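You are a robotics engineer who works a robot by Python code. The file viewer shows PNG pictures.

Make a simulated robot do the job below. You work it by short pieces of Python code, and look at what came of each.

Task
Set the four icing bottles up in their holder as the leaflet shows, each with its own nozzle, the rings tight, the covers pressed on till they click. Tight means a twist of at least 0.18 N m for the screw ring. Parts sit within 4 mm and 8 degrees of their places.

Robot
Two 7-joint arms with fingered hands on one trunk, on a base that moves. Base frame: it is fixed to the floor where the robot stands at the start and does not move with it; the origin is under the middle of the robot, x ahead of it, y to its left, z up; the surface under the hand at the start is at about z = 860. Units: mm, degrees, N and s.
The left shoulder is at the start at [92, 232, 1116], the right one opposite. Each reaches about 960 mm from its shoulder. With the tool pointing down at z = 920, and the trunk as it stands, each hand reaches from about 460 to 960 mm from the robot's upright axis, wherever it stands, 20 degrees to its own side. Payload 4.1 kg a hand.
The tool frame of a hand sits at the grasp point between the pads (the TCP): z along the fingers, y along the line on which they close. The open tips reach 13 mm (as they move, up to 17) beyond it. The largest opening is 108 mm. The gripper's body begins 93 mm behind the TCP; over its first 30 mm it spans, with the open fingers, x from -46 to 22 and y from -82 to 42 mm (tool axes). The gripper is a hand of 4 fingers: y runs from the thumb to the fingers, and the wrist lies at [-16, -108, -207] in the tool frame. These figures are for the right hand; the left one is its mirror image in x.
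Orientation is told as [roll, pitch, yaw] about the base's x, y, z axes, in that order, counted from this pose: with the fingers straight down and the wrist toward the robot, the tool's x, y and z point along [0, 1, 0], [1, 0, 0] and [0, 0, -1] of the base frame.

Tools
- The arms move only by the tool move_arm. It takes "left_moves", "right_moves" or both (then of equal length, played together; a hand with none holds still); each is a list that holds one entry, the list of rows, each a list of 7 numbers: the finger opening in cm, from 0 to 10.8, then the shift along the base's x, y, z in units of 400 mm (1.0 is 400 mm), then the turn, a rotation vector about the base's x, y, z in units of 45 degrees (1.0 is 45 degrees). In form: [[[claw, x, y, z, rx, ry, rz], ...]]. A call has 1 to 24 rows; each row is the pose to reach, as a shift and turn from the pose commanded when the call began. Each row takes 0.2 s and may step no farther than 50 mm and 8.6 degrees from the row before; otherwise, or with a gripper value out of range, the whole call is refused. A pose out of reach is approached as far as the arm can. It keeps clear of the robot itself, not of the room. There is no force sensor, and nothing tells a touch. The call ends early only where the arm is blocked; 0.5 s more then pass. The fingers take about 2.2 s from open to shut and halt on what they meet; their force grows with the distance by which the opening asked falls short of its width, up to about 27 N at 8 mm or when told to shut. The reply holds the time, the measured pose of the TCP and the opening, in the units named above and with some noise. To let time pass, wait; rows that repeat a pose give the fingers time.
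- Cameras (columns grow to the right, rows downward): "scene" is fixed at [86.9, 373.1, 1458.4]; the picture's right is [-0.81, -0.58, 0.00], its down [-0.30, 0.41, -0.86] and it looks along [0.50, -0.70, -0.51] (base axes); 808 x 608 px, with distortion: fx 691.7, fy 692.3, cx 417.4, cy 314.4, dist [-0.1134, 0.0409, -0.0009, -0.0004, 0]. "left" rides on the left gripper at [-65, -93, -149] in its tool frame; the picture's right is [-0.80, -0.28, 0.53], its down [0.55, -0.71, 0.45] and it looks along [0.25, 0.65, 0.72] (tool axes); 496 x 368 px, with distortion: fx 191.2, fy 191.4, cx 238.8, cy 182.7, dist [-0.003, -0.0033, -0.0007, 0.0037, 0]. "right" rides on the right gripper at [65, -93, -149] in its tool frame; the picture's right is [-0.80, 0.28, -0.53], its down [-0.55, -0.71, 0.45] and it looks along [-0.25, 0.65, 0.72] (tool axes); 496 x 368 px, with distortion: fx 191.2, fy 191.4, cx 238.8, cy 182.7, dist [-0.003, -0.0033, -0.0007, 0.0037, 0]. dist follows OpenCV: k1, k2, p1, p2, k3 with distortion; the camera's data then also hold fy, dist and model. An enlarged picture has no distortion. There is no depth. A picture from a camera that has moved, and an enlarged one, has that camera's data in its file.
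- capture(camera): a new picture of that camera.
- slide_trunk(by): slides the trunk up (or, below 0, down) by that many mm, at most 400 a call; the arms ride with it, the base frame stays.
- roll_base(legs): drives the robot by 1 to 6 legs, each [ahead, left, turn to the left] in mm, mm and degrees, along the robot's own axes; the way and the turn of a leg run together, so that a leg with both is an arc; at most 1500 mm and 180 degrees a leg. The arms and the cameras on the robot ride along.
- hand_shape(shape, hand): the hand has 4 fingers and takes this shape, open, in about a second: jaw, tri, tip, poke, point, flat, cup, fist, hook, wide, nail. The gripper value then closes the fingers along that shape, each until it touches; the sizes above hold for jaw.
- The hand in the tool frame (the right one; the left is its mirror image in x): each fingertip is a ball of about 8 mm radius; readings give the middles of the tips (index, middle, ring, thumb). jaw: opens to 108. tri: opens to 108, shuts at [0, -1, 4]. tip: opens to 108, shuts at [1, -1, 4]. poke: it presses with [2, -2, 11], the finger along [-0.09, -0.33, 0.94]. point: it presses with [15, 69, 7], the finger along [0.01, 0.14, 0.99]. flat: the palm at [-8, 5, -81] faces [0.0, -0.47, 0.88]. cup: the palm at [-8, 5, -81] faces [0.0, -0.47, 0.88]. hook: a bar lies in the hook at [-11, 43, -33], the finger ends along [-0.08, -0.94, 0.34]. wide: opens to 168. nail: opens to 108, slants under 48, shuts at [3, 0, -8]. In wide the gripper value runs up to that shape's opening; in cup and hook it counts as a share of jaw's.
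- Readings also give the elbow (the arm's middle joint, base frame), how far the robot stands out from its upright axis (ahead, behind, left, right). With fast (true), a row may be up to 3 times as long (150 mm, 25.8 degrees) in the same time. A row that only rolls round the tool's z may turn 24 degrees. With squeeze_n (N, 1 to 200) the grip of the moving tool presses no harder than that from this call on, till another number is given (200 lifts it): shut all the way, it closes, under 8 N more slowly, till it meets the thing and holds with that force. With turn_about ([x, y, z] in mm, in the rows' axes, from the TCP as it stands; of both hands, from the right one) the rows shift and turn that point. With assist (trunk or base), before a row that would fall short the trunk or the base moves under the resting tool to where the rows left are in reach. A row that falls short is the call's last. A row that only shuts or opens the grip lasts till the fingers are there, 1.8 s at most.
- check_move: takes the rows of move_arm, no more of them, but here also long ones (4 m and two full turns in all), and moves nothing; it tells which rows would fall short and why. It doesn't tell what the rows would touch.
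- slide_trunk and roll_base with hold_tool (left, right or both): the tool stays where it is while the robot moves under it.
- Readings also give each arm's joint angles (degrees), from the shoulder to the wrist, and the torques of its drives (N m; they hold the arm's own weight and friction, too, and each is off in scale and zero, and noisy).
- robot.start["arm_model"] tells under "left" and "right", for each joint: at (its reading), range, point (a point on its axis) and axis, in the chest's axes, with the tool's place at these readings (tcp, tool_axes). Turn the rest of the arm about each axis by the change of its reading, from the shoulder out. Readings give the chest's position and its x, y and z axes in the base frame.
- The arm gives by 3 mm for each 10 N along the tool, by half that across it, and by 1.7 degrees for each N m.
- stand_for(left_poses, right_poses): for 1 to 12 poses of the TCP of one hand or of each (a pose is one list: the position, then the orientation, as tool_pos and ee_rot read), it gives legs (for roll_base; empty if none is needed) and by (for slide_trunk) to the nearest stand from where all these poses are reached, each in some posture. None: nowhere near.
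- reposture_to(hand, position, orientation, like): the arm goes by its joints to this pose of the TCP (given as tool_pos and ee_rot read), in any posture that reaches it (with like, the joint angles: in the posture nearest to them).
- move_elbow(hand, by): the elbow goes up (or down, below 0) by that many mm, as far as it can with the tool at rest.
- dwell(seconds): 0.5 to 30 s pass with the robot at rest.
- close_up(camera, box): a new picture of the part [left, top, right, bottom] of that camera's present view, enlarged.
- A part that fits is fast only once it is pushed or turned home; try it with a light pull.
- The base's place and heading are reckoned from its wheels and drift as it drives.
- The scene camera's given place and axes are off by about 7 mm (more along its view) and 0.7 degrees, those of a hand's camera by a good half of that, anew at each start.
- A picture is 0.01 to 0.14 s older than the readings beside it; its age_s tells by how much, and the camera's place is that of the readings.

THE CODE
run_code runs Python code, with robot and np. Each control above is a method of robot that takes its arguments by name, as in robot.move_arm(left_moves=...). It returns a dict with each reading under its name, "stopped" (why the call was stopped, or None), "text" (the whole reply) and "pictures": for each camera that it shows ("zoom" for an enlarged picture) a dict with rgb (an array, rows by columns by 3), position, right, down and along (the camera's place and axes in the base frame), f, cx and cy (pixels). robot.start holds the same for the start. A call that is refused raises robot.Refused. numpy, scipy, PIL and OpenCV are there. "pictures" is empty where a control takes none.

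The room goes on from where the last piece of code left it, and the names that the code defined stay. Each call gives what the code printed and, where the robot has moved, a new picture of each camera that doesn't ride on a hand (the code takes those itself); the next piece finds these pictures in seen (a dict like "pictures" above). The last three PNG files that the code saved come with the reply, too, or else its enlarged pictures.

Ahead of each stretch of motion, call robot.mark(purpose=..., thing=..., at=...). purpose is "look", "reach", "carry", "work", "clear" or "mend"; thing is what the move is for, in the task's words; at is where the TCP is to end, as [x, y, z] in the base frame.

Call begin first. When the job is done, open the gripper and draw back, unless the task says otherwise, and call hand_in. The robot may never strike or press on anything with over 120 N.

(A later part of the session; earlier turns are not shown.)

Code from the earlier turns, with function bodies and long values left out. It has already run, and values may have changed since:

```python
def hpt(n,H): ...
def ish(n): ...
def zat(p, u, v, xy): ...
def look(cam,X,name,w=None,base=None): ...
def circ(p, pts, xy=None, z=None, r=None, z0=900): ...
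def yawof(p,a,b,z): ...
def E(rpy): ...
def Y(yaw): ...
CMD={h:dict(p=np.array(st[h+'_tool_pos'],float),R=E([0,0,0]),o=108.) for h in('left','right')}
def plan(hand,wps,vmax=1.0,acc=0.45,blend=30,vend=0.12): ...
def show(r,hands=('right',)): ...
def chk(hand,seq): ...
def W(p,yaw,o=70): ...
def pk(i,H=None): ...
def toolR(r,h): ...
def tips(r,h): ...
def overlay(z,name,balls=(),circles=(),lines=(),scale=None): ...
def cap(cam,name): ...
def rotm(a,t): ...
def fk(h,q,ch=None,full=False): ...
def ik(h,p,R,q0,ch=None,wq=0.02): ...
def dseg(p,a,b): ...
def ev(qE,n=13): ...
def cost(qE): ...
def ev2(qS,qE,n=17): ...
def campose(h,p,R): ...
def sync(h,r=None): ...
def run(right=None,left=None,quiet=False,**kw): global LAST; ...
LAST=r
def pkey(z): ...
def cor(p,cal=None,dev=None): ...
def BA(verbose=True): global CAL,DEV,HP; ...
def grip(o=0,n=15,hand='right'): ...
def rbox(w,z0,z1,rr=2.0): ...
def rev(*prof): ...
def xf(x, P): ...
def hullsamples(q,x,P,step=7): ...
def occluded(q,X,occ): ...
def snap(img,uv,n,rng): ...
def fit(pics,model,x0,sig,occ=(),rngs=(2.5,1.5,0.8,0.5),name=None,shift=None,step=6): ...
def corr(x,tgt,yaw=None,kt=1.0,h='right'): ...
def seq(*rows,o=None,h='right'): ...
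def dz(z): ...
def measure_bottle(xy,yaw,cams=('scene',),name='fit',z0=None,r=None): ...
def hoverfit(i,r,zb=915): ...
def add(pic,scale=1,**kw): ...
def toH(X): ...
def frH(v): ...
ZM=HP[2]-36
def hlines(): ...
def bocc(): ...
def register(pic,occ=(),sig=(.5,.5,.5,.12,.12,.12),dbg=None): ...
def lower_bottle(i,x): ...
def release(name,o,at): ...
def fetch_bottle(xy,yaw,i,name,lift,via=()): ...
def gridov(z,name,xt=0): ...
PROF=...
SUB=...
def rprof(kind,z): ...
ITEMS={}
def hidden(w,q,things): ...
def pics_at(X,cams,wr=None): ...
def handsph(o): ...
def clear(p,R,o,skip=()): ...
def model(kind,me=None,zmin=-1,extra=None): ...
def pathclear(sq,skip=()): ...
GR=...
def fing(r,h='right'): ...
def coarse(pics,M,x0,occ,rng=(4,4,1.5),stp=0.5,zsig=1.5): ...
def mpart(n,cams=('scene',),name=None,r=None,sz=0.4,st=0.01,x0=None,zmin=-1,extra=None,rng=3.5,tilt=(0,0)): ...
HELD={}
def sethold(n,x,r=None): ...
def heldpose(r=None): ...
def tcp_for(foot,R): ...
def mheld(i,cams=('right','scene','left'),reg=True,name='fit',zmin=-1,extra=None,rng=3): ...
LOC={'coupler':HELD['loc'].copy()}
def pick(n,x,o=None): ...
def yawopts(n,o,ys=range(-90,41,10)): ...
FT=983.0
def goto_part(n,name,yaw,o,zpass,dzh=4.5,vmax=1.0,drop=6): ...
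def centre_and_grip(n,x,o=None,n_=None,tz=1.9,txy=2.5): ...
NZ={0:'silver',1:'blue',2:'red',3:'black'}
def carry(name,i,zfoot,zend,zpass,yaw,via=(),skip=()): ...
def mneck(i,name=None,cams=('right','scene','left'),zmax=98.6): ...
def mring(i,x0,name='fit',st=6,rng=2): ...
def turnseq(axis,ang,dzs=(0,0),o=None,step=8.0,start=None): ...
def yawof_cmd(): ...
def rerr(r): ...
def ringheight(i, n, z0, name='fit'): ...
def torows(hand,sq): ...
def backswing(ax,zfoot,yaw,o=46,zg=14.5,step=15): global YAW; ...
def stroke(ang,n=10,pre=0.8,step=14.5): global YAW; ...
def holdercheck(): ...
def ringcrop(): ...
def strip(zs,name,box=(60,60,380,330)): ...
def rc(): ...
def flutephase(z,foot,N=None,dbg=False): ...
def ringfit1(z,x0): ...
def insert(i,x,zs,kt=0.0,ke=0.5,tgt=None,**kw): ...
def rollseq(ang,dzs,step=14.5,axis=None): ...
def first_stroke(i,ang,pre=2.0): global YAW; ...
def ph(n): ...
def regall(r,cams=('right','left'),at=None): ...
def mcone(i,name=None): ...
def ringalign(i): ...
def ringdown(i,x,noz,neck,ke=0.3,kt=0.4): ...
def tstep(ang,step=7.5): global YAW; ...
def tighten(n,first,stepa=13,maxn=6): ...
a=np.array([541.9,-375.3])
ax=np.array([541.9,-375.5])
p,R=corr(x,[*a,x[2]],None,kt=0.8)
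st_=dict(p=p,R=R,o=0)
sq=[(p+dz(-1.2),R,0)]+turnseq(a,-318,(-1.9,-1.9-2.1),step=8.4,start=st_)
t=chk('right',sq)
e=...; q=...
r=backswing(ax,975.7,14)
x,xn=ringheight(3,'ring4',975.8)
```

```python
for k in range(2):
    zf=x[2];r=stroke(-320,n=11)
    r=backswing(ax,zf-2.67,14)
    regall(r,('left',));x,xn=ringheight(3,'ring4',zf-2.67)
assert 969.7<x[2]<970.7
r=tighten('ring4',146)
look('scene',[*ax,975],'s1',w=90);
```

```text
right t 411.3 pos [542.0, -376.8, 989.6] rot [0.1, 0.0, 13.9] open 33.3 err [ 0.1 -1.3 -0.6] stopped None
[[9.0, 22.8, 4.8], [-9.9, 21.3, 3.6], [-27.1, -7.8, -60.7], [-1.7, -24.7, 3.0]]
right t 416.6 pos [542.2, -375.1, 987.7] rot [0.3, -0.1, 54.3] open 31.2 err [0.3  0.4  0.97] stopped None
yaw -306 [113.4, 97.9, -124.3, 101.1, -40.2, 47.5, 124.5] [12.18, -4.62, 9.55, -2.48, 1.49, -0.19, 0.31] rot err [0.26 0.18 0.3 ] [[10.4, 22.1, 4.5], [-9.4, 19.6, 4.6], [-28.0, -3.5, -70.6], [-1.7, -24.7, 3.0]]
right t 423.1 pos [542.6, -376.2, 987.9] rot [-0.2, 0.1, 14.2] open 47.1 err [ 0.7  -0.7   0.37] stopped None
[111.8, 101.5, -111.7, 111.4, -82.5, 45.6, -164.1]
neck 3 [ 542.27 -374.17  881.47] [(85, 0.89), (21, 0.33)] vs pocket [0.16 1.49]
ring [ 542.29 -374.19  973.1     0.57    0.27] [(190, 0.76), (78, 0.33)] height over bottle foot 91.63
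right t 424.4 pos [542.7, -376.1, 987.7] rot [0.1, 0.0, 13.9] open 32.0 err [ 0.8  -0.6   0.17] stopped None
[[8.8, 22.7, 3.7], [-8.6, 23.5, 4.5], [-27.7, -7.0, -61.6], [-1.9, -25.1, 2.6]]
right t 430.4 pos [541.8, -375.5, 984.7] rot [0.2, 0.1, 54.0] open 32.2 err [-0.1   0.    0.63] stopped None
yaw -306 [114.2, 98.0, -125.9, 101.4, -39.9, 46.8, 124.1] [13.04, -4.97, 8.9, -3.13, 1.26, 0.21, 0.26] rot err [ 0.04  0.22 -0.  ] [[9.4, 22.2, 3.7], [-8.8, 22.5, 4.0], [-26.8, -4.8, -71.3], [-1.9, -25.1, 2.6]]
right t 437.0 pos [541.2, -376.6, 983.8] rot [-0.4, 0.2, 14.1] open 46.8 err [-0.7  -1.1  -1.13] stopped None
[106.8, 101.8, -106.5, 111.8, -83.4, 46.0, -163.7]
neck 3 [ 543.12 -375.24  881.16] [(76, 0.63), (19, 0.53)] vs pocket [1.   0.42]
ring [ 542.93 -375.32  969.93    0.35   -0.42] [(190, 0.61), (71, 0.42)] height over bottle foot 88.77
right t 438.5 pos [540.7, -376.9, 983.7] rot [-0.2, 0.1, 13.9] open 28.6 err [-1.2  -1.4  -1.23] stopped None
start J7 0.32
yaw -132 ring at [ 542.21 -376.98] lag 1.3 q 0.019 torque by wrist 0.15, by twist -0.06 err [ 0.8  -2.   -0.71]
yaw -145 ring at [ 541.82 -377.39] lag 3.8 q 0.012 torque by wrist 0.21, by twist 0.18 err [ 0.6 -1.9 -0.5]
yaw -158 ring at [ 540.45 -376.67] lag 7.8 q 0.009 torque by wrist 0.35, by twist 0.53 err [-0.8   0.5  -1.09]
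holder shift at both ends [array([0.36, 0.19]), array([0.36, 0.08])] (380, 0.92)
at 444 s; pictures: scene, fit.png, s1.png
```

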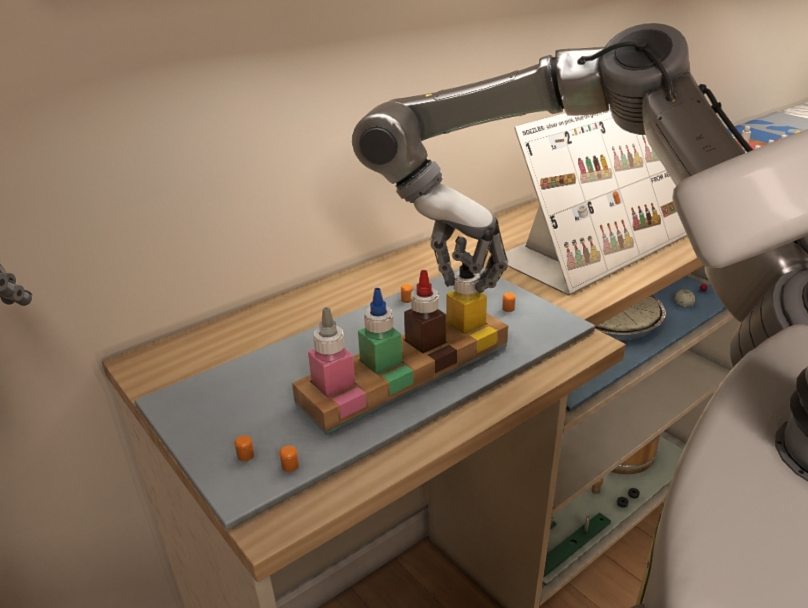

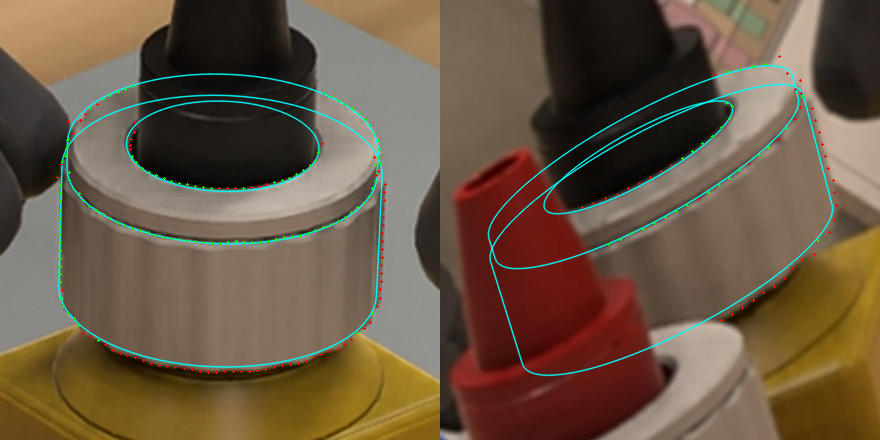

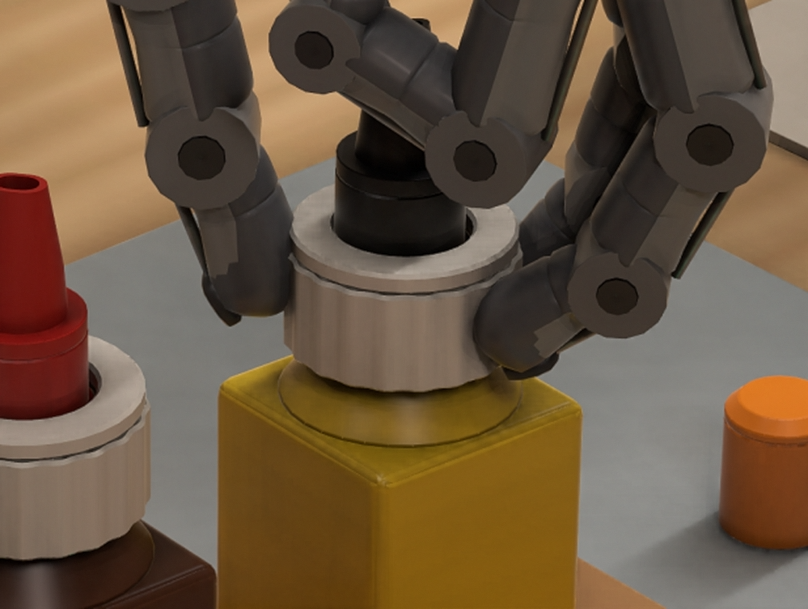

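```python
ITEMS['ring4']=('ring',np.array([541.5,-376,969.2]));ITEMS['black']=('nozzle',np.array([541.5,-376,FT]))
GR['cover'].update(z=18.0,off=(0,0.7),n=16)
ITEMS['cv3']=('cover',np.array([695.3,-433.4,ZM]));ITEMS['cv4']=('cover',np.array([539.6,-503.3,ZM]))
for n in('cv4','cv3','cv1','cv2'): print(n,yawopts(n,33,range(-120,31,15)))
for y in(-110,-80,-20,-5): print(y,ik('right',np.array([539.6,-503,892.]),Y(y),[105,100,-110,100,-85,60,-100])[0].round())
```

```text
cv4 [(-120, 24.4, 'black'), (-105, 12.1, 'black'), (-90, 12.6, 'black'), (-75, 20.1, 'black'), (-60, -0.1, 'black'), (-45, 7.0, 'black'), (-30, 32.6, 'black'), (-15, 61.0, 'black'), (0, 58.4, 'holder'), (15, 48.4, 'holder'), (30, 36.3, 'holder')]
cv3 [(-120, 88.7, 'holder'), (-105, 93.4, 'holder'), (-90, 74.9, 'red'), (-75, 49.9, 'red'), (-60, 34.5, 'red'), (-45, 30.0, 'black'), (-30, 19.6, 'black'), (-15, 25.4, 'black'), (0, 37.9, 'black'), (15, 28.0, 'black'), (30, 39.2, 'black')]
cv1 [(-120, 14.3, 'cv2'), (-105, 22.4, 'cv2'), (-90, 30.6, 'cv2'), (-75, 35.5, 'cv2'), (-60, 36.4, 'cv2'), (-45, 32.0, 'cv2'), (-30, 24.4, 'cv2'), (-15, 17.7, 'cv2'), (0, 13.0, 'cv2'), (15, 11.4, 'cv2'), (30, 13.5, 'cv2')]
cv2 [(-120, 17.4, 'holder'), (-105, 9.4, 'holder'), (-90, 10.7, 'holder'), (-75, 8.7, 'holder'), (-60, 13.8, 'holder'), (-45, 22.2, 'holder'), (-30, 17.0, 'cv1'), (-15, 10.2, 'cv1'), (0, 6.2, 'cv1'), (15, 6.6, 'cv1'), (30, 5.7, 'cv1')]
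-110 [ 105.   78. -121.   91.  -93.   91.  -44.]
-80 [ 105.   86. -117.  102. -107.   82.  -64.]
-20 [ 101.  103. -114.  107. -107.   45. -126.]
-5 [  98.  105. -115.  104.  -92.   35. -154.]
at 444 s; pictures: none, as the robot has not moved
```

```python
p=cap('scene','s_now')
z=look('scene',np.array([575,-262,990.]),'z_bott',w=260)
```

```text
at 444 s; pictures: s_now.png, z_bott.png
```

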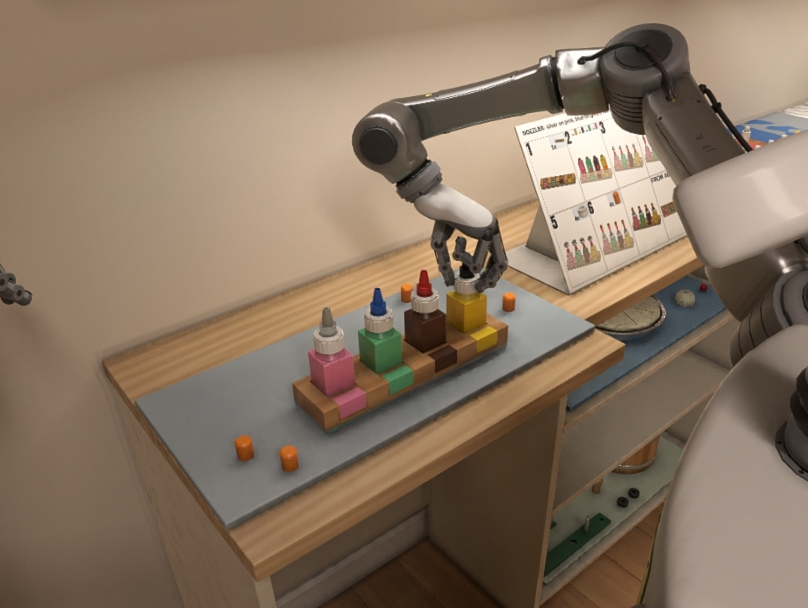

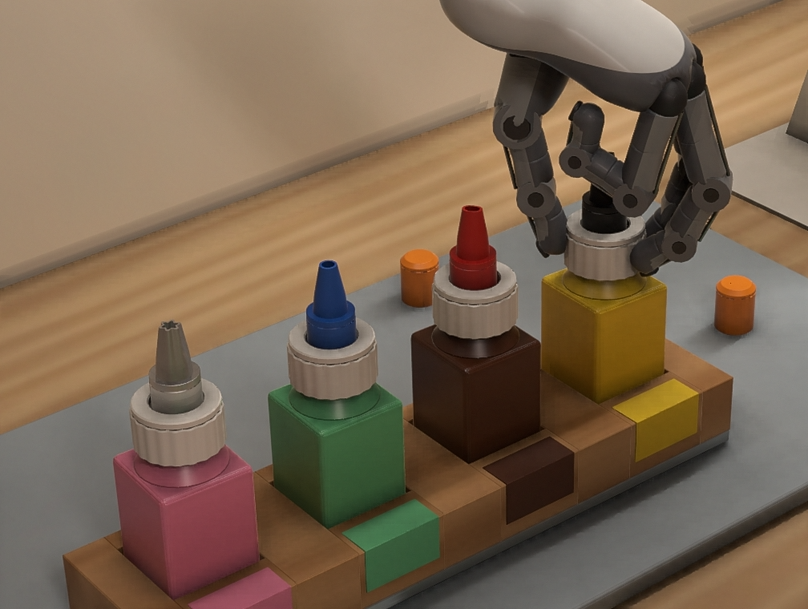

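```python
print(yawopts('cv4',33))
release('screw ring',45,[541,-376,1050])
x=goto_part('cv4','cover',-20,33,1052,drop=4)
```

```text
[(-90, 12.6, 'black'), (-80, 20.3, 'black'), (-70, 11.7, 'black'), (-60, -0.1, 'black'), (-50, 1.2, 'black'), (-40, 14.7, 'black'), (-30, 32.6, 'black'), (-20, 51.5, 'black'), (-10, 63.1, 'holder'), (0, 58.4, 'holder'), (10, 52.5, 'holder'), (20, 44.2, 'holder'), (30, 36.3, 'holder'), (40, 29.2, 'holder')]
clear ((17.7, 'black'), 0) (52.2, 'black')
right t 452.8 pos [540.6, -503.4, 895.6] rot [-0.1, 0.1, -20.1] open 34.0 err [ 1.66 -0.34 -1.11] stopped None
[106.4, 103.6, -119.1, 107.8, -107.1, 45.1, -126.0]
cv4 [ 539.07 -503.    874.21] [(70, 0.74)] moved [-0.53  0.3   0.  ]
at 453 s; pictures: scene, fit.png
```

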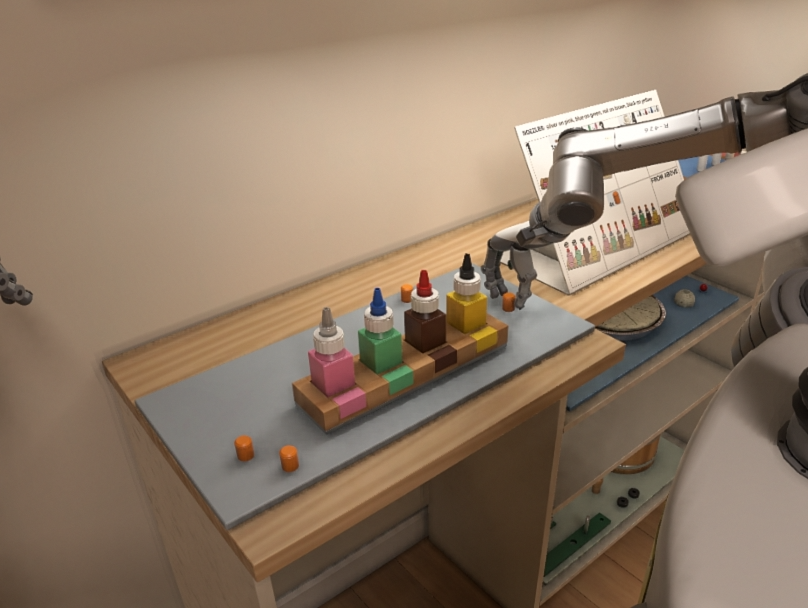

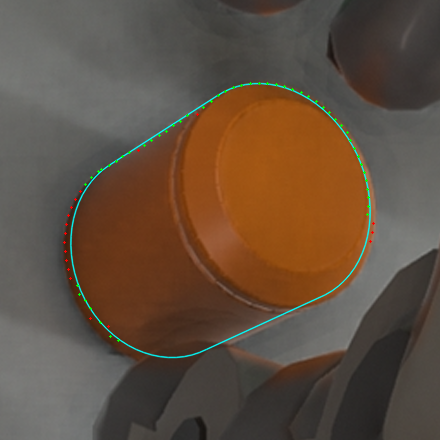

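```python
print(PROF['cover'], LOC)
z=look('right',ITEMS['cv4'][1]+dz(12),'z_cv',w=110)
```

```text
[(10.2, 0), (10.2, 21.8), (7.9, 24.3)] {'coupler': array([ 0.3,  0.7, 25. ]), 'nozzle': array([-0.5,  0.9, 16. ]), 'ring': array([-0.6, -0.3, 15. ])}
at 453 s; pictures: z_cv.png
```

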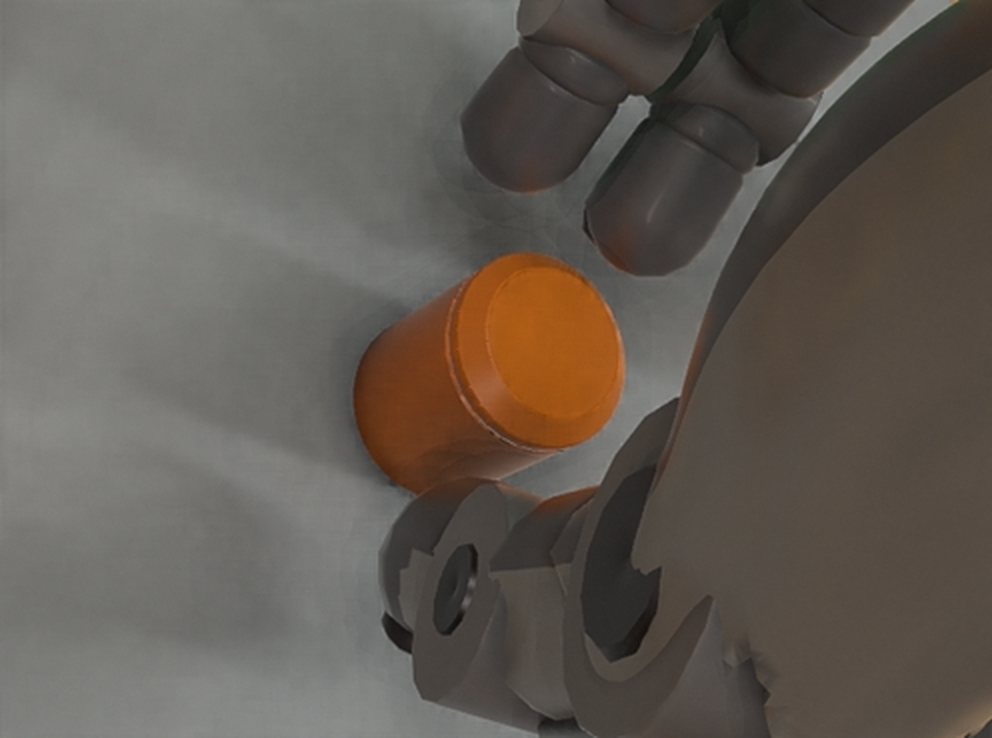

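```python
r=pick('cv4',x,o=31)
print(r['right_opening'])
z=look('right',ITEMS['cv4'][1]+dz(12),'z_cv',w=110)
for i in range(4): ITEMS['b%d'%i]=('neck',np.array([*ITEMS[NZ[i]][1][:2],881.3]))
print(regall(LAST,('left',)))
for i in range(4):
    HELD_=dict(HELD); HELD['n']={0:'ring2',1:'ring3',2:'ring1',3:'ring4'}[i]
    try:
        n=NZ[i];c=np.array([*ITEMS['b%d'%i][1][:2],FT]);pics=pics_at(c+dz(25),('scene','left'));occ=fing(LAST)
        def keep(X,w,q,x): return 22<X[2]<36.5 and not hidden(w,q,[(k,cc,0.3) for m,(k,cc) in ITEMS.items() if k=='nozzle' and m!=n])
        M=[(rev((7.6,20),(4.1,39)),keep)]
        x_=coarse(pics,M,[*c,0,0,0],occ,(2,2,0),stp=0.25)
        x_,info=fit(pics,M,[*x_,1],[1.5,1.5,.01,.01,.01,.01,.1],occ=occ,name='cone%d'%i if i==3 else None,rngs=(1.2,0.9,0.7),step=3);print(i,x_[:2],x_[6],info)
    finally:
        HELD.update(HELD_)
```

```text
right t 453.6 pos [539.2, -504.3, 891.2] rot [-0.1, 0.1, -20.1] open 32.5 err [ 1.37 -1.66 -1.24] stopped None
left over [-0.79  1.54  1.01]
right t 454.9 pos [539.2, -504.2, 891.5] rot [-0.1, 0.1, -20.1] open 14.7 err [ 1.37 -1.56 -0.94] stopped None
[[9.5, 15.0, 4.3], [-9.9, 12.0, 4.5], [-26.6, -6.6, -60.3], [0.6, -16.4, 3.3]]
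14.7
[('left', (array([ 0.45, -0.26,  0.14,  0.12, -0.05,  0.03]), 371, 0.52))]
0 [ 606.74 -150.7 ] 1.0779399900024758 [(41, 0.78), (21, 0.62)]
1 [ 585.61 -225.13] 0.9900955598837272 [(39, 1.0), (25, 0.92)]
2 [ 564.98 -300.41] 1.053945096996897 [(38, 0.84), (24, 0.88)]
3 [ 542.8  -374.95] 0.9829565134982907 [(36, 1.0), (22, 0.95)]
at 455 s; pictures: scene, z_cv.png, cone3.png
```

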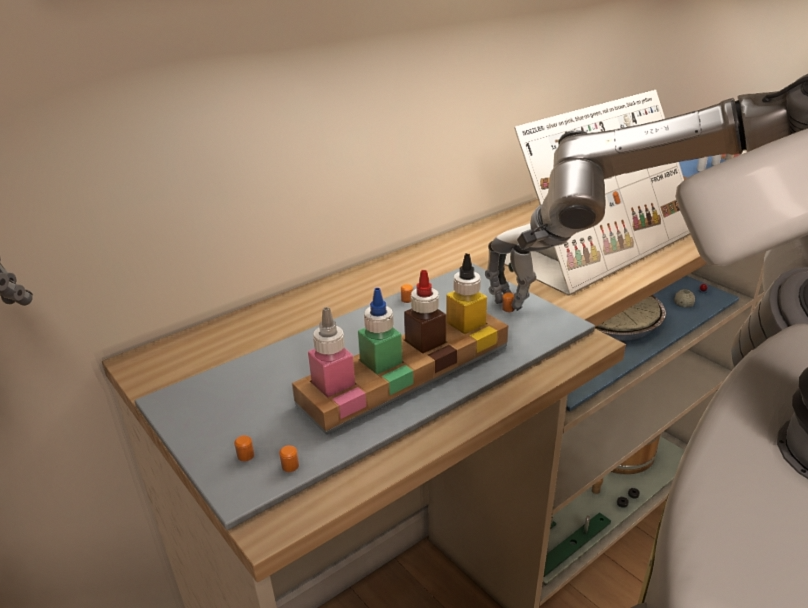

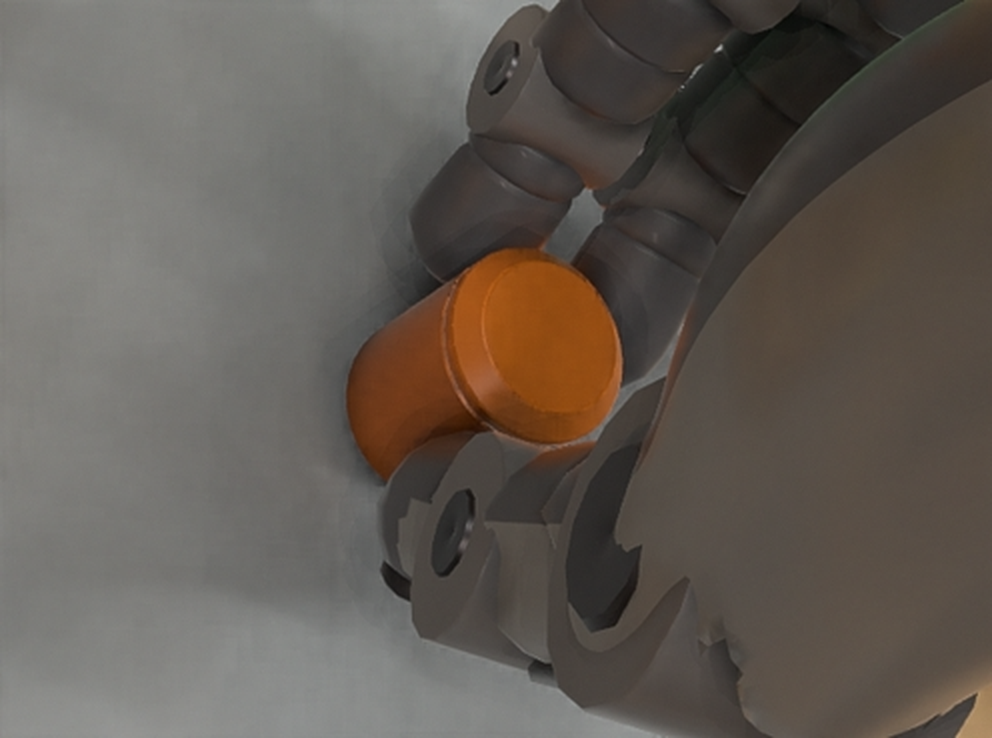

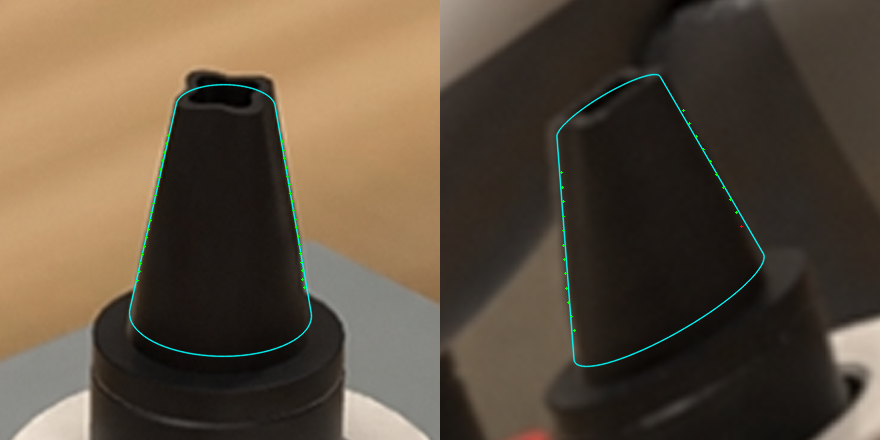

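```python
for i,xy in enumerate([(606.8,-150.7),(585.6,-225.2),(564.7,-300.3),(542.6,-375.1)]):
    ITEMS['b%d'%i]=('neck',np.array([*xy,881.3])); ITEMS[NZ[i]]=('nozzle',np.array([*xy,983.]))
HELD['loc'][:2]=[0.6,1.0]
r=carry('cover',3,1026,1000.3,1036,-12,skip=('black',))
x=mheld(3)
```

```text
clear ((35.2, 'cp3'), 8)
right t 457.4 pos [542.4, -376.0, 1043.2] rot [0.2, 0.0, -12.0] open 13.3 err [ 0.9  -0.52 -0.09] stopped None
[122.0, 98.3, -109.3, 113.4, -94.4, 64.9, -128.1] 13.3
[('right', (array([ 0.96, -0.17, -0.15,  0.07,  0.14,  0.13]), 222, 0.62)), ('left', (array([ 0.44, -0.32,  0.18,  0.1 , -0.04,  0.01]), 371, 0.53))]
held [ 545.11 -374.88 1025.06    0.19    0.49] [(47, 0.81), (34, 0.82), (31, 0.23)] vs predicted [ 1.6   0.68 -0.86] offset [2.51 0.22]
at 457 s; pictures: scene, fit.png
```

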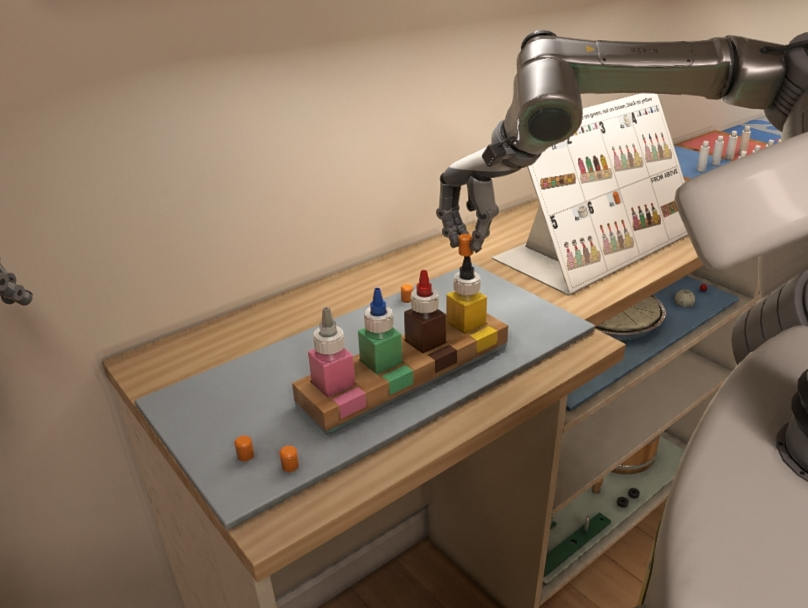

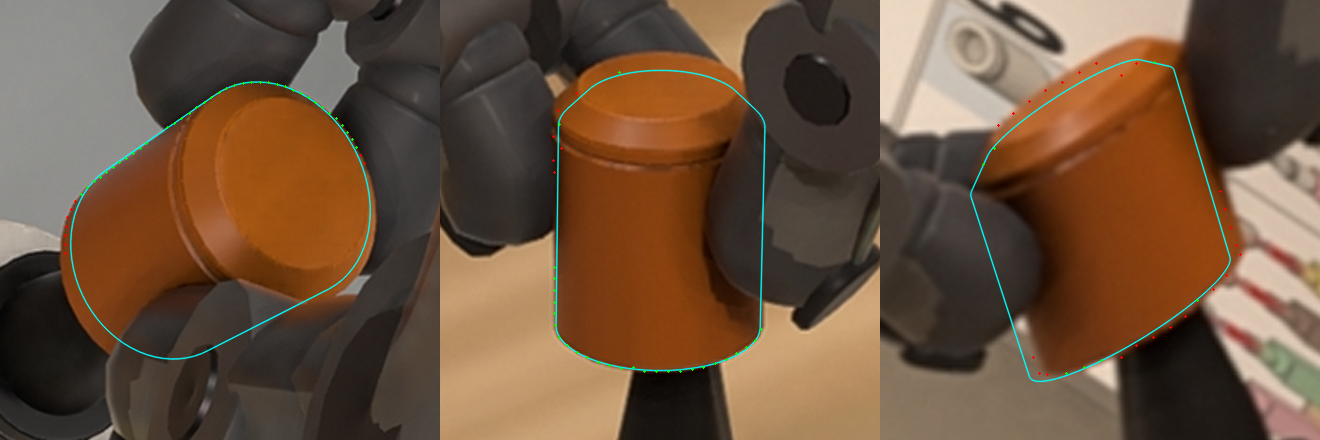

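```python
print(SUB['cover'])
f0,t0=heldpose()
res=[]
for h in (25,25.5,26,26.5,27):
  for rr in (10.2,10.5):
    PROF['cover']=[(rr,0),(rr,h-2.5),(rr-2.1,h)]
    SUB['cover']=[((rr,0),(rr,h-2.5)),((rr,h-2.5),(rr-2.1,h))]
    ITEMS['cv4']=('cover',f0+[0.8,0.3,-0.5])
    x_,info=mpart('cv4',('right','scene','left'),sz=1.2,st=2.5,tilt=t0,rng=2)
    print(h,rr,x_[:5],info)
    res.append((sum(a*b for a,b in info),h,rr))
_,h,rr=max(res);print(h,rr)
PROF['cover']=[(rr,0),(rr,h-2.5),(rr-2.1,h)]
SUB['cover']=[((rr,0),(rr,h-2.5)),((rr,h-2.5),(rr-2.1,h))]
x=mheld(3,reg=False)
```

```text
[[(10.2, 0), (10.2, 21.8), (7.9, 24.3)]]
25 10.2 [ 543.8  -373.77 1026.23    0.89    1.42] [(101, 0.86), (67, 0.27), (46, 0.7)]
25 10.5 [ 543.45 -373.83 1026.15    1.45    1.9 ] [(103, 0.98), (68, 0.25), (46, 0.59)]
25.5 10.2 [ 543.78 -373.8  1025.72    0.76    1.47] [(102, 0.9), (69, 0.41), (46, 0.78)]
25.5 10.5 [ 543.47 -373.95 1025.65    1.22    1.82] [(104, 0.98), (69, 0.33), (47, 0.66)]
26 10.2 [ 543.76 -373.88 1025.35    0.52    1.4 ] [(103, 0.96), (70, 0.31), (46, 0.87)]
26 10.5 [ 543.54 -374.12 1025.27    0.76    1.52] [(103, 0.98), (67, 0.34), (46, 0.72)]
26.5 10.2 [ 543.77 -373.99 1024.95    0.19    1.2 ] [(105, 1.0), (70, 0.2), (47, 0.79)]
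26.5 10.5 [ 543.78 -374.33 1024.79    0.34    0.99] [(103, 0.9), (64, 0.25), (46, 0.67)]
27 10.2 [ 543.8  -374.   1024.89   -0.29    0.51] [(104, 0.98), (68, 0.29), (48, 0.33)]
27 10.5 [ 543.95 -374.49 1024.59   -0.22    0.35] [(104, 0.72), (65, 0.31), (47, 0.36)]
26 10.2
held [ 543.69 -373.92 1025.25    0.61    1.67] [(105, 0.98), (70, 0.31), (46, 0.87)] vs predicted [ 0.18  1.65 -0.66] offset [1.09 1.18]
at 457 s; pictures: fit.png
```

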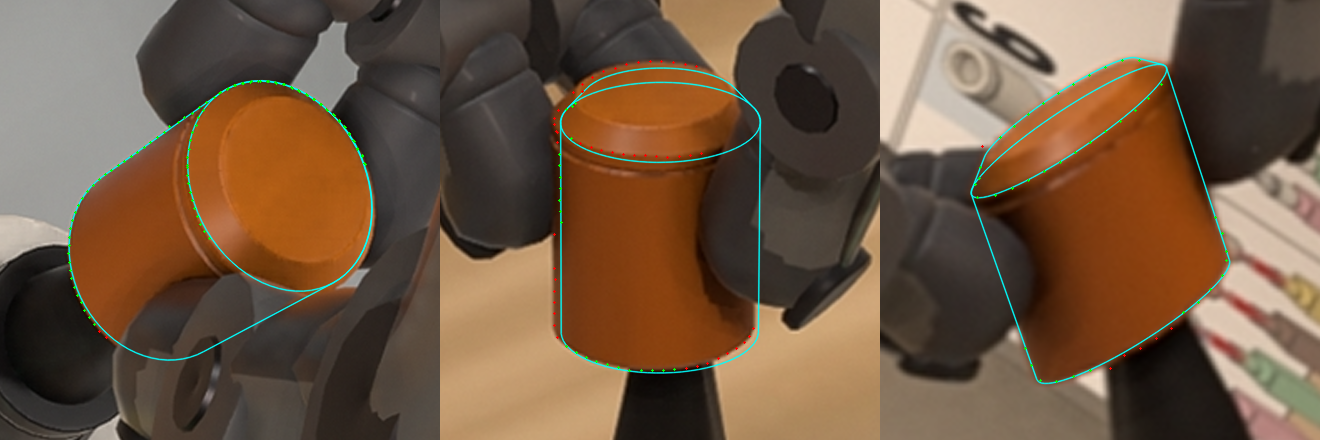

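```python
PROF['cover']=[(10.3,0),(10.3,23.5),(8.1,26.1)]; SUB['cover']=[PROF['cover']]
print(SUB['nozzle'],SUB['ring'])
RG={0:'ring2',1:'ring3',2:'ring1',3:'ring4'}
def relcov(i,name='rel'):
    n=HELD['n'];f,t=heldpose();out={}
    for cam in ('scene','left','right'):
        ITEMS[n]=('cover',f.copy())
        xc,ic=mpart(n,(cam,),sz=0.3 if cam=='right' else 0.6,st=0.01,tilt=t,rng=2,name=name+cam)
        out[cam]=xc;print(cam,'cover',xc[:3],ic)
    return out
sethold('cv4',[543.9,-374.3,1025.2,0.3,0.8])
o=relcov(3)
z=look('right',np.array([542.6,-375.1,1015]),'z_r',w=110)
z=look('scene',np.array([542.6,-375.1,1020]),'z_s',w=80)
z=look('left',np.array([542.6,-375.1,1020]),'z_l',w=50)
```

```text
[[(11.8, 0), (11.8, 1.2)], [(10.4, 1.2), (10.4, 17.3)], [(7.6, 17.3), (7.6, 21), (6.9, 25)]] [[(19.0, 0), (19.0, 16.2)], [(18.4, 16.2), (18.4, 19.4)], [(11.4, 19.4)]]
scene cover [ 544.99 -374.48 1025.25] [(49, 1.0)]
left cover [ 543.79 -374.58 1025.  ] [(32, 0.72)]
right cover [ 543.76 -373.97 1025.3 ] [(61, 1.0)]
at 457 s; pictures: z_r.png, z_s.png, z_l.png
```

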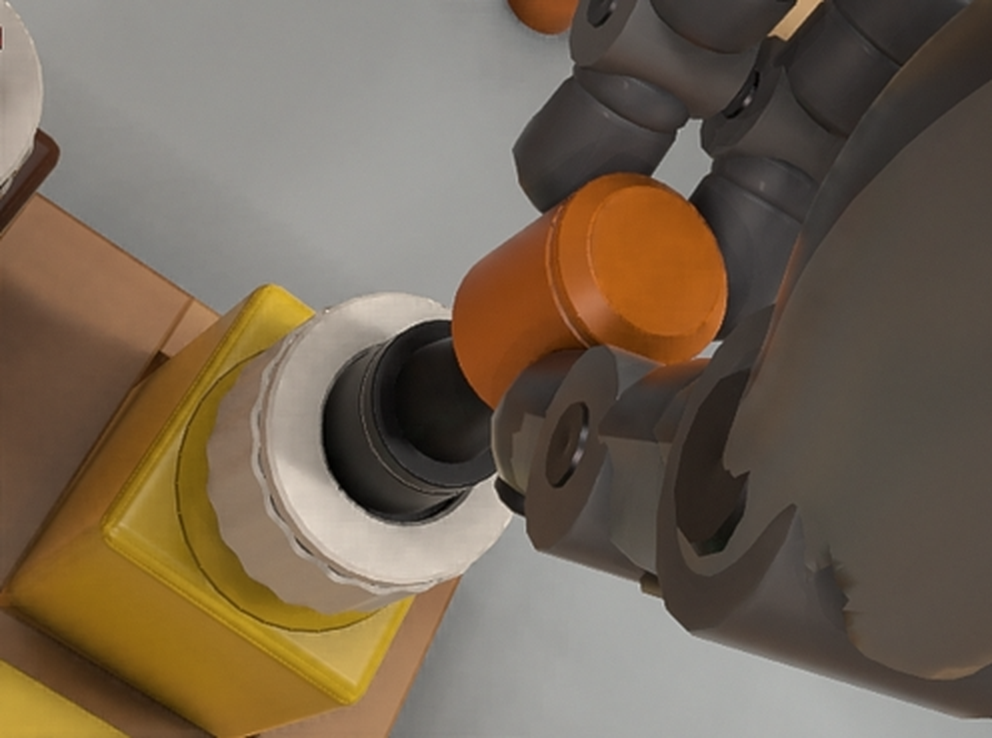

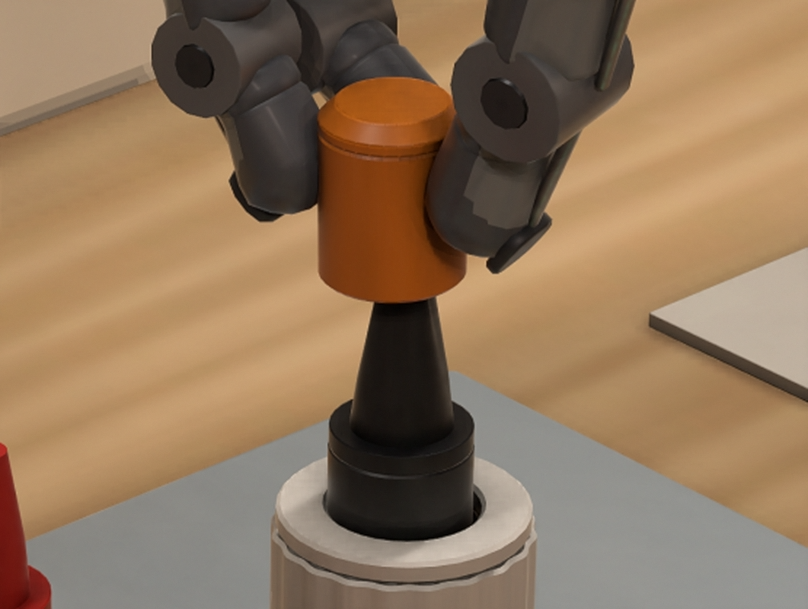

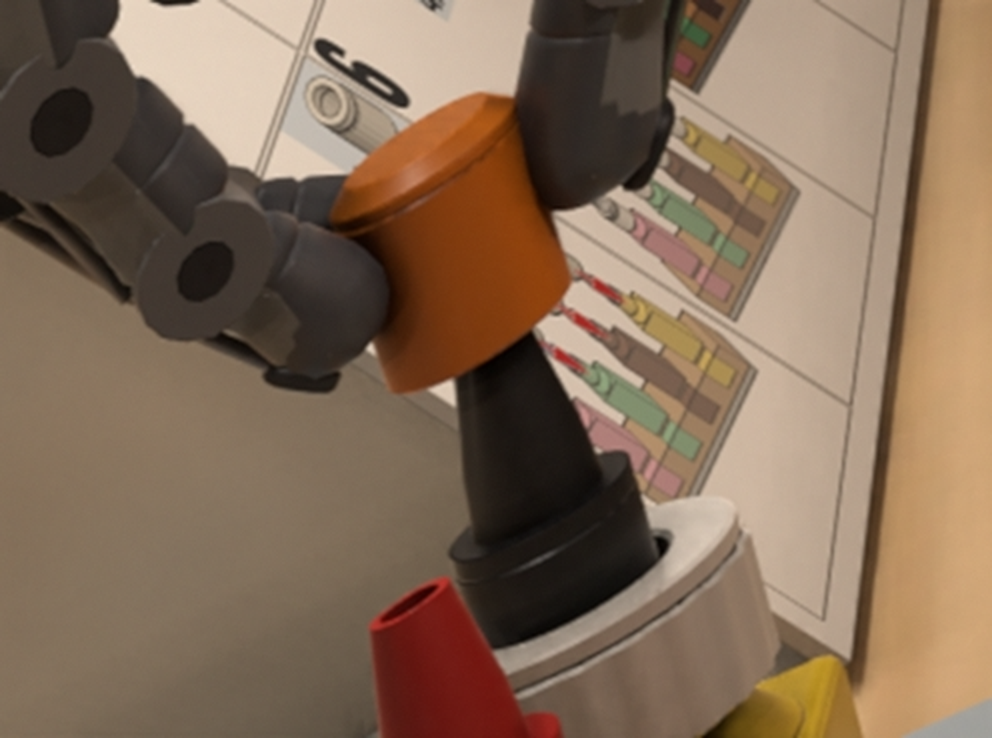

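```python
def mnoz(i,cams=('right','scene','left'),name='noz',cov=None):
    n=NZ[i];c=np.array([*ITEMS['b%d'%i][1][:2],FT]);pics=pics_at(c+dz(20),cams);occ=fing(LAST)
    cv=ITEMS[HELD['n']][1] if cov is None else cov
    others=[(k,cc,0.3) for m,(k,cc) in ITEMS.items() if m!=n and k in('nozzle','cover') and np.linalg.norm(cc[:2]-c[:2])<260 and cc[2]>950]
    def k1(X,w,q,x): return X[2]>8.5 and not hidden(w,q,others+[('nozzle',x[:3],-0.5)])
    def k2(X,w,q,x): return 22<X[2]<36 and not hidden(w,q,others)
    M=[(rev((10.4,6),(10.4,17.3)),k1),(rev((7.6,20),(4.1,39)),k2)]
    x=coarse(pics,M,[*c,0,0,0],occ,(2,2,0),stp=0.25)
    x,info=fit(pics,M,x,[1.5,1.5,.3,.01,.01,.01],occ=occ,name=name,rngs=(1.0,0.7,0.5),step=4);print('nozzle',cams,x[:3],info);return x
ITEMS['cv4']=('cover',np.array([544.1,-374.2,1025.2]))
for cam in ('scene','left','right'): mnoz(3,(cam,),name=None)
xn=mnoz(3)
x=mheld(3,reg=False)
```

```text
nozzle ('scene',) [ 543.55 -376.13  983.02] [(57, 0.89)]
nozzle ('left',) [ 542.82 -375.83  983.05] [(31, 0.77)]
nozzle ('right',) [ 542.59 -375.83  983.  ] [(24, 0.88)]
nozzle ('right', 'scene', 'left') [ 542.9  -375.3   983.14] [(25, 0.2), (57, 0.86), (31, 0.87)]
held [ 543.68 -373.92 1025.3     0.76    1.56] [(62, 1.0), (52, 0.38), (32, 0.75)] vs predicted [-0.22  0.38  0.1 ] offset [1.08 1.18]
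at 457 s; pictures: noz.png, fit.png
```

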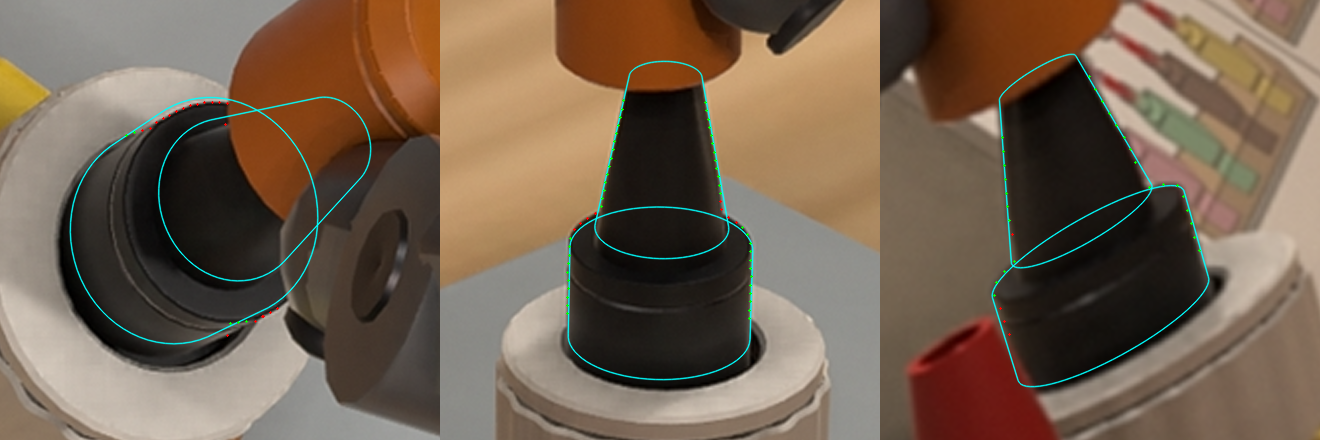

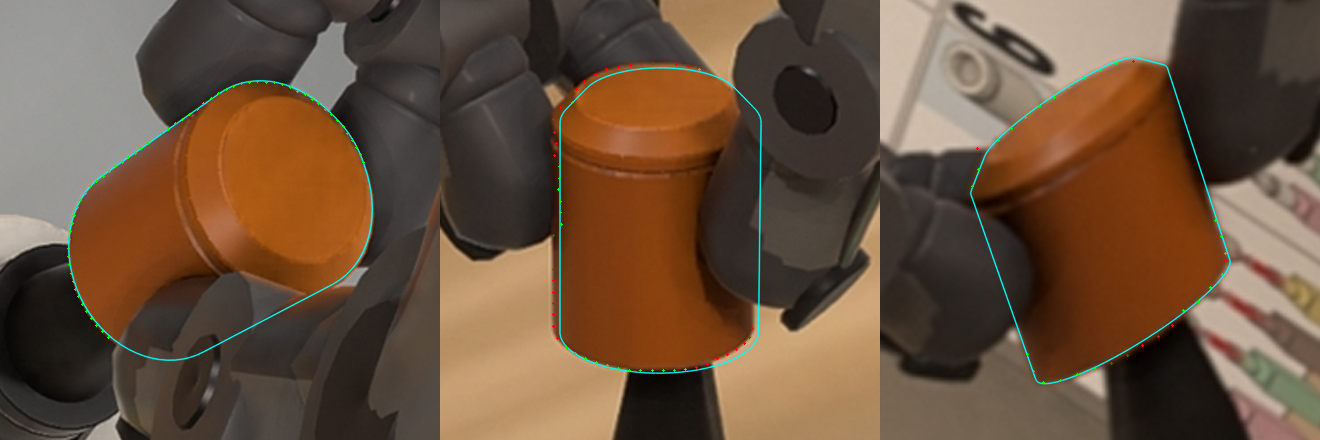

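```python
x=np.array([543.8,-374.0,1025.25,0.4,0.8,0])
tq0=np.array(LAST['right_joint torques'])
r=insert(3,x,[1019,1011,1005,1002],kt=0.0,ke=0.6,tgt=np.array([542.6,-375.6,0]))
print(tq0)
x=mheld(3,reg=False)
z=look('scene',np.array([542.6,-375.1,1005]),'z_s',w=80)
z=look('right',np.array([542.6,-375.1,1005]),'z_r',w=110)
```

```text
right t 458.9 pos [541.7, -377.3, 1020.0] rot [0.2, -0.1, -12.0] open 13.4 err [0.86 0.09 0.01] stopped None
err change [-0.04  0.61  0.1 ] torques [11.94, -5.98, 8.68, -4.07, 0.78, -0.18, 0.22]
[12.22 -5.77  9.54 -4.39  0.42 -0.63  0.3 ]
held [ 543.08 -375.1  1000.31    1.72    1.22] [(62, 0.87), (51, 0.47), (32, 0.88)] vs predicted [-0.05  0.21 -1.74] offset [0.48 0.  ]
at 459 s; pictures: scene, fit.png, z_s.png, z_r.png
```

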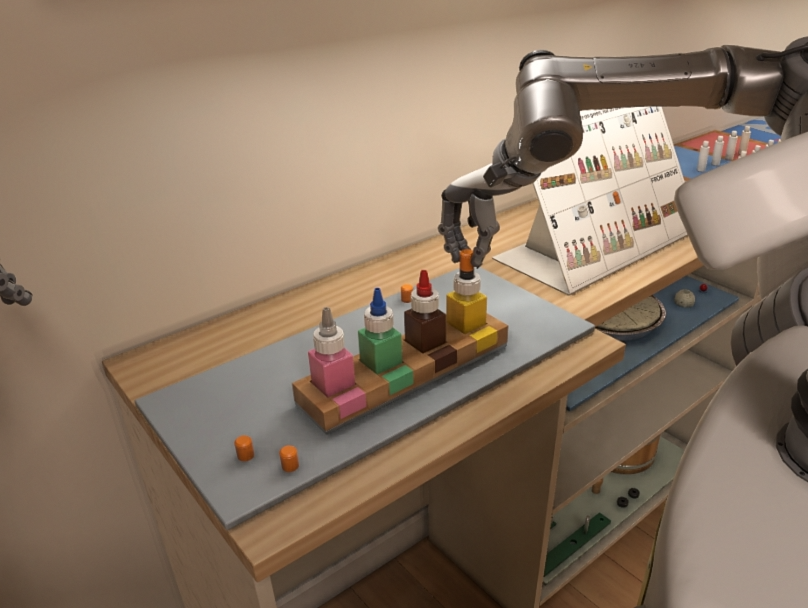

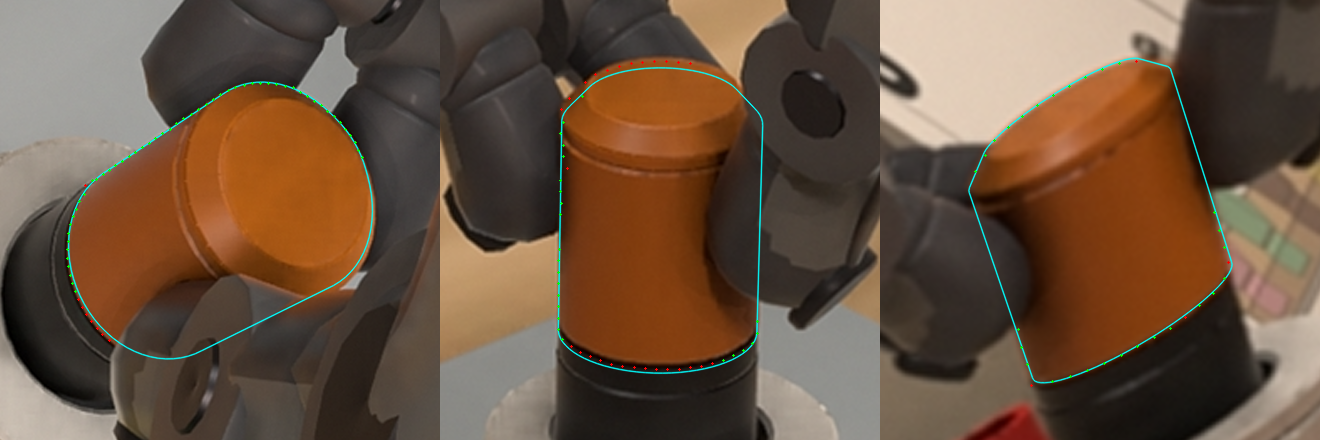

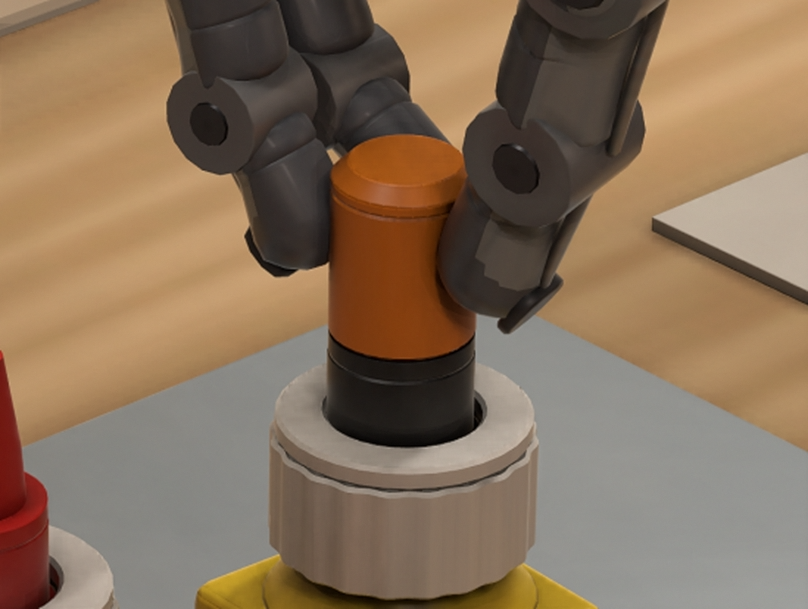

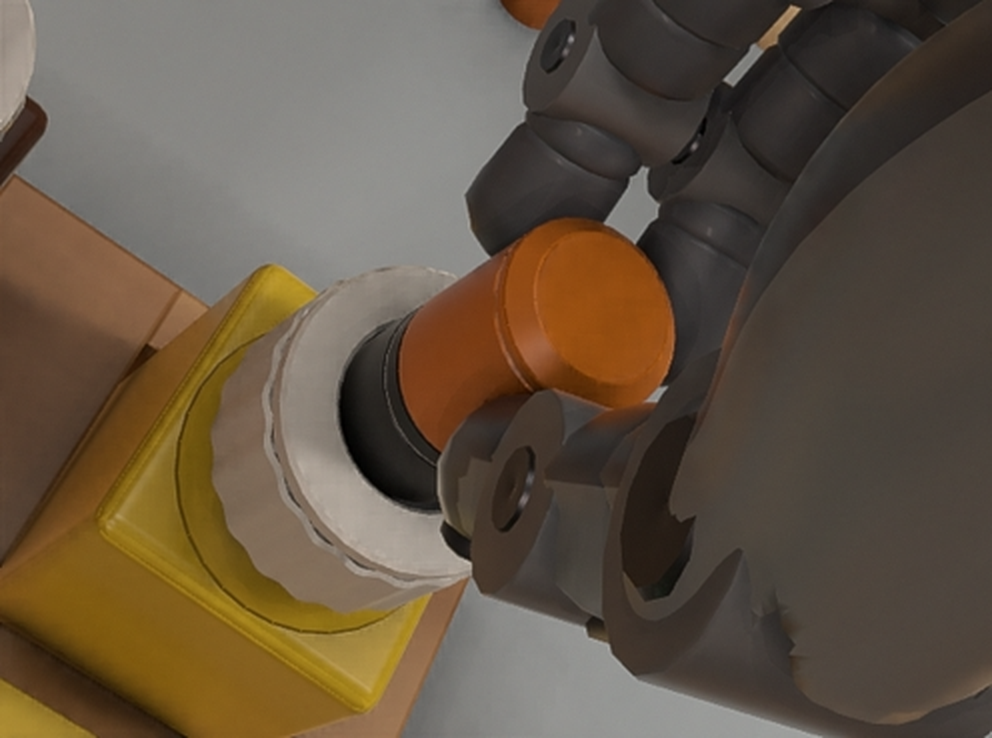

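```python
sethold('cv4',[*x[:2],1001.3,0.8,0.9])
c=CMD['right'];p0=c['p'].copy();R0=c['R'];P_rest=p0.copy()
robot.mark(purpose='work',thing='cover',at=[float(v) for v in p0+dz(-2)])
tq0=np.array(LAST['right_joint torques']);z0=LAST['right_tool_pos'][2]
r=run(right=seq(*[(p0+dz(-d),R0) for d in (1.5,3.5,5.5,7.5,8.5)],o=0),squeeze_n=40)
print('dz meas',r['right_tool_pos'][2]-z0,'dtorque',np.array(r['right_joint torques'])-tq0,r['right_fingertips'])
x=mheld(3,reg=False)
z=look('scene',np.array([542.6,-375.1,1005]),'z_s',w=80)
z=look('left',np.array([542.6,-375.1,1005]),'z_l',w=50)
```

```text
right t 460.4 pos [540.3, -378.0, 1020.0] rot [0.2, -0.4, -12.0] open 11.0 err [-0.54 -0.61  8.51] stopped None
dz meas 0.0 dtorque [-7.5  -1.46 -5.55  3.31  0.72  0.29  0.02] [[10.1, 14.0, 4.1], [-9.7, 10.9, 3.2], [-27.5, -6.1, -71.2], [0.4, -14.4, 2.3]]
held [ 542.28 -374.27 1001.29    0.55    0.08] [(66, 0.89), (54, 0.43), (34, 0.47)] vs predicted [ 0.51  1.55 -0.02] offset [-0.32  0.83]
at 460 s; pictures: scene, fit.png, z_s.png, z_l.png
```

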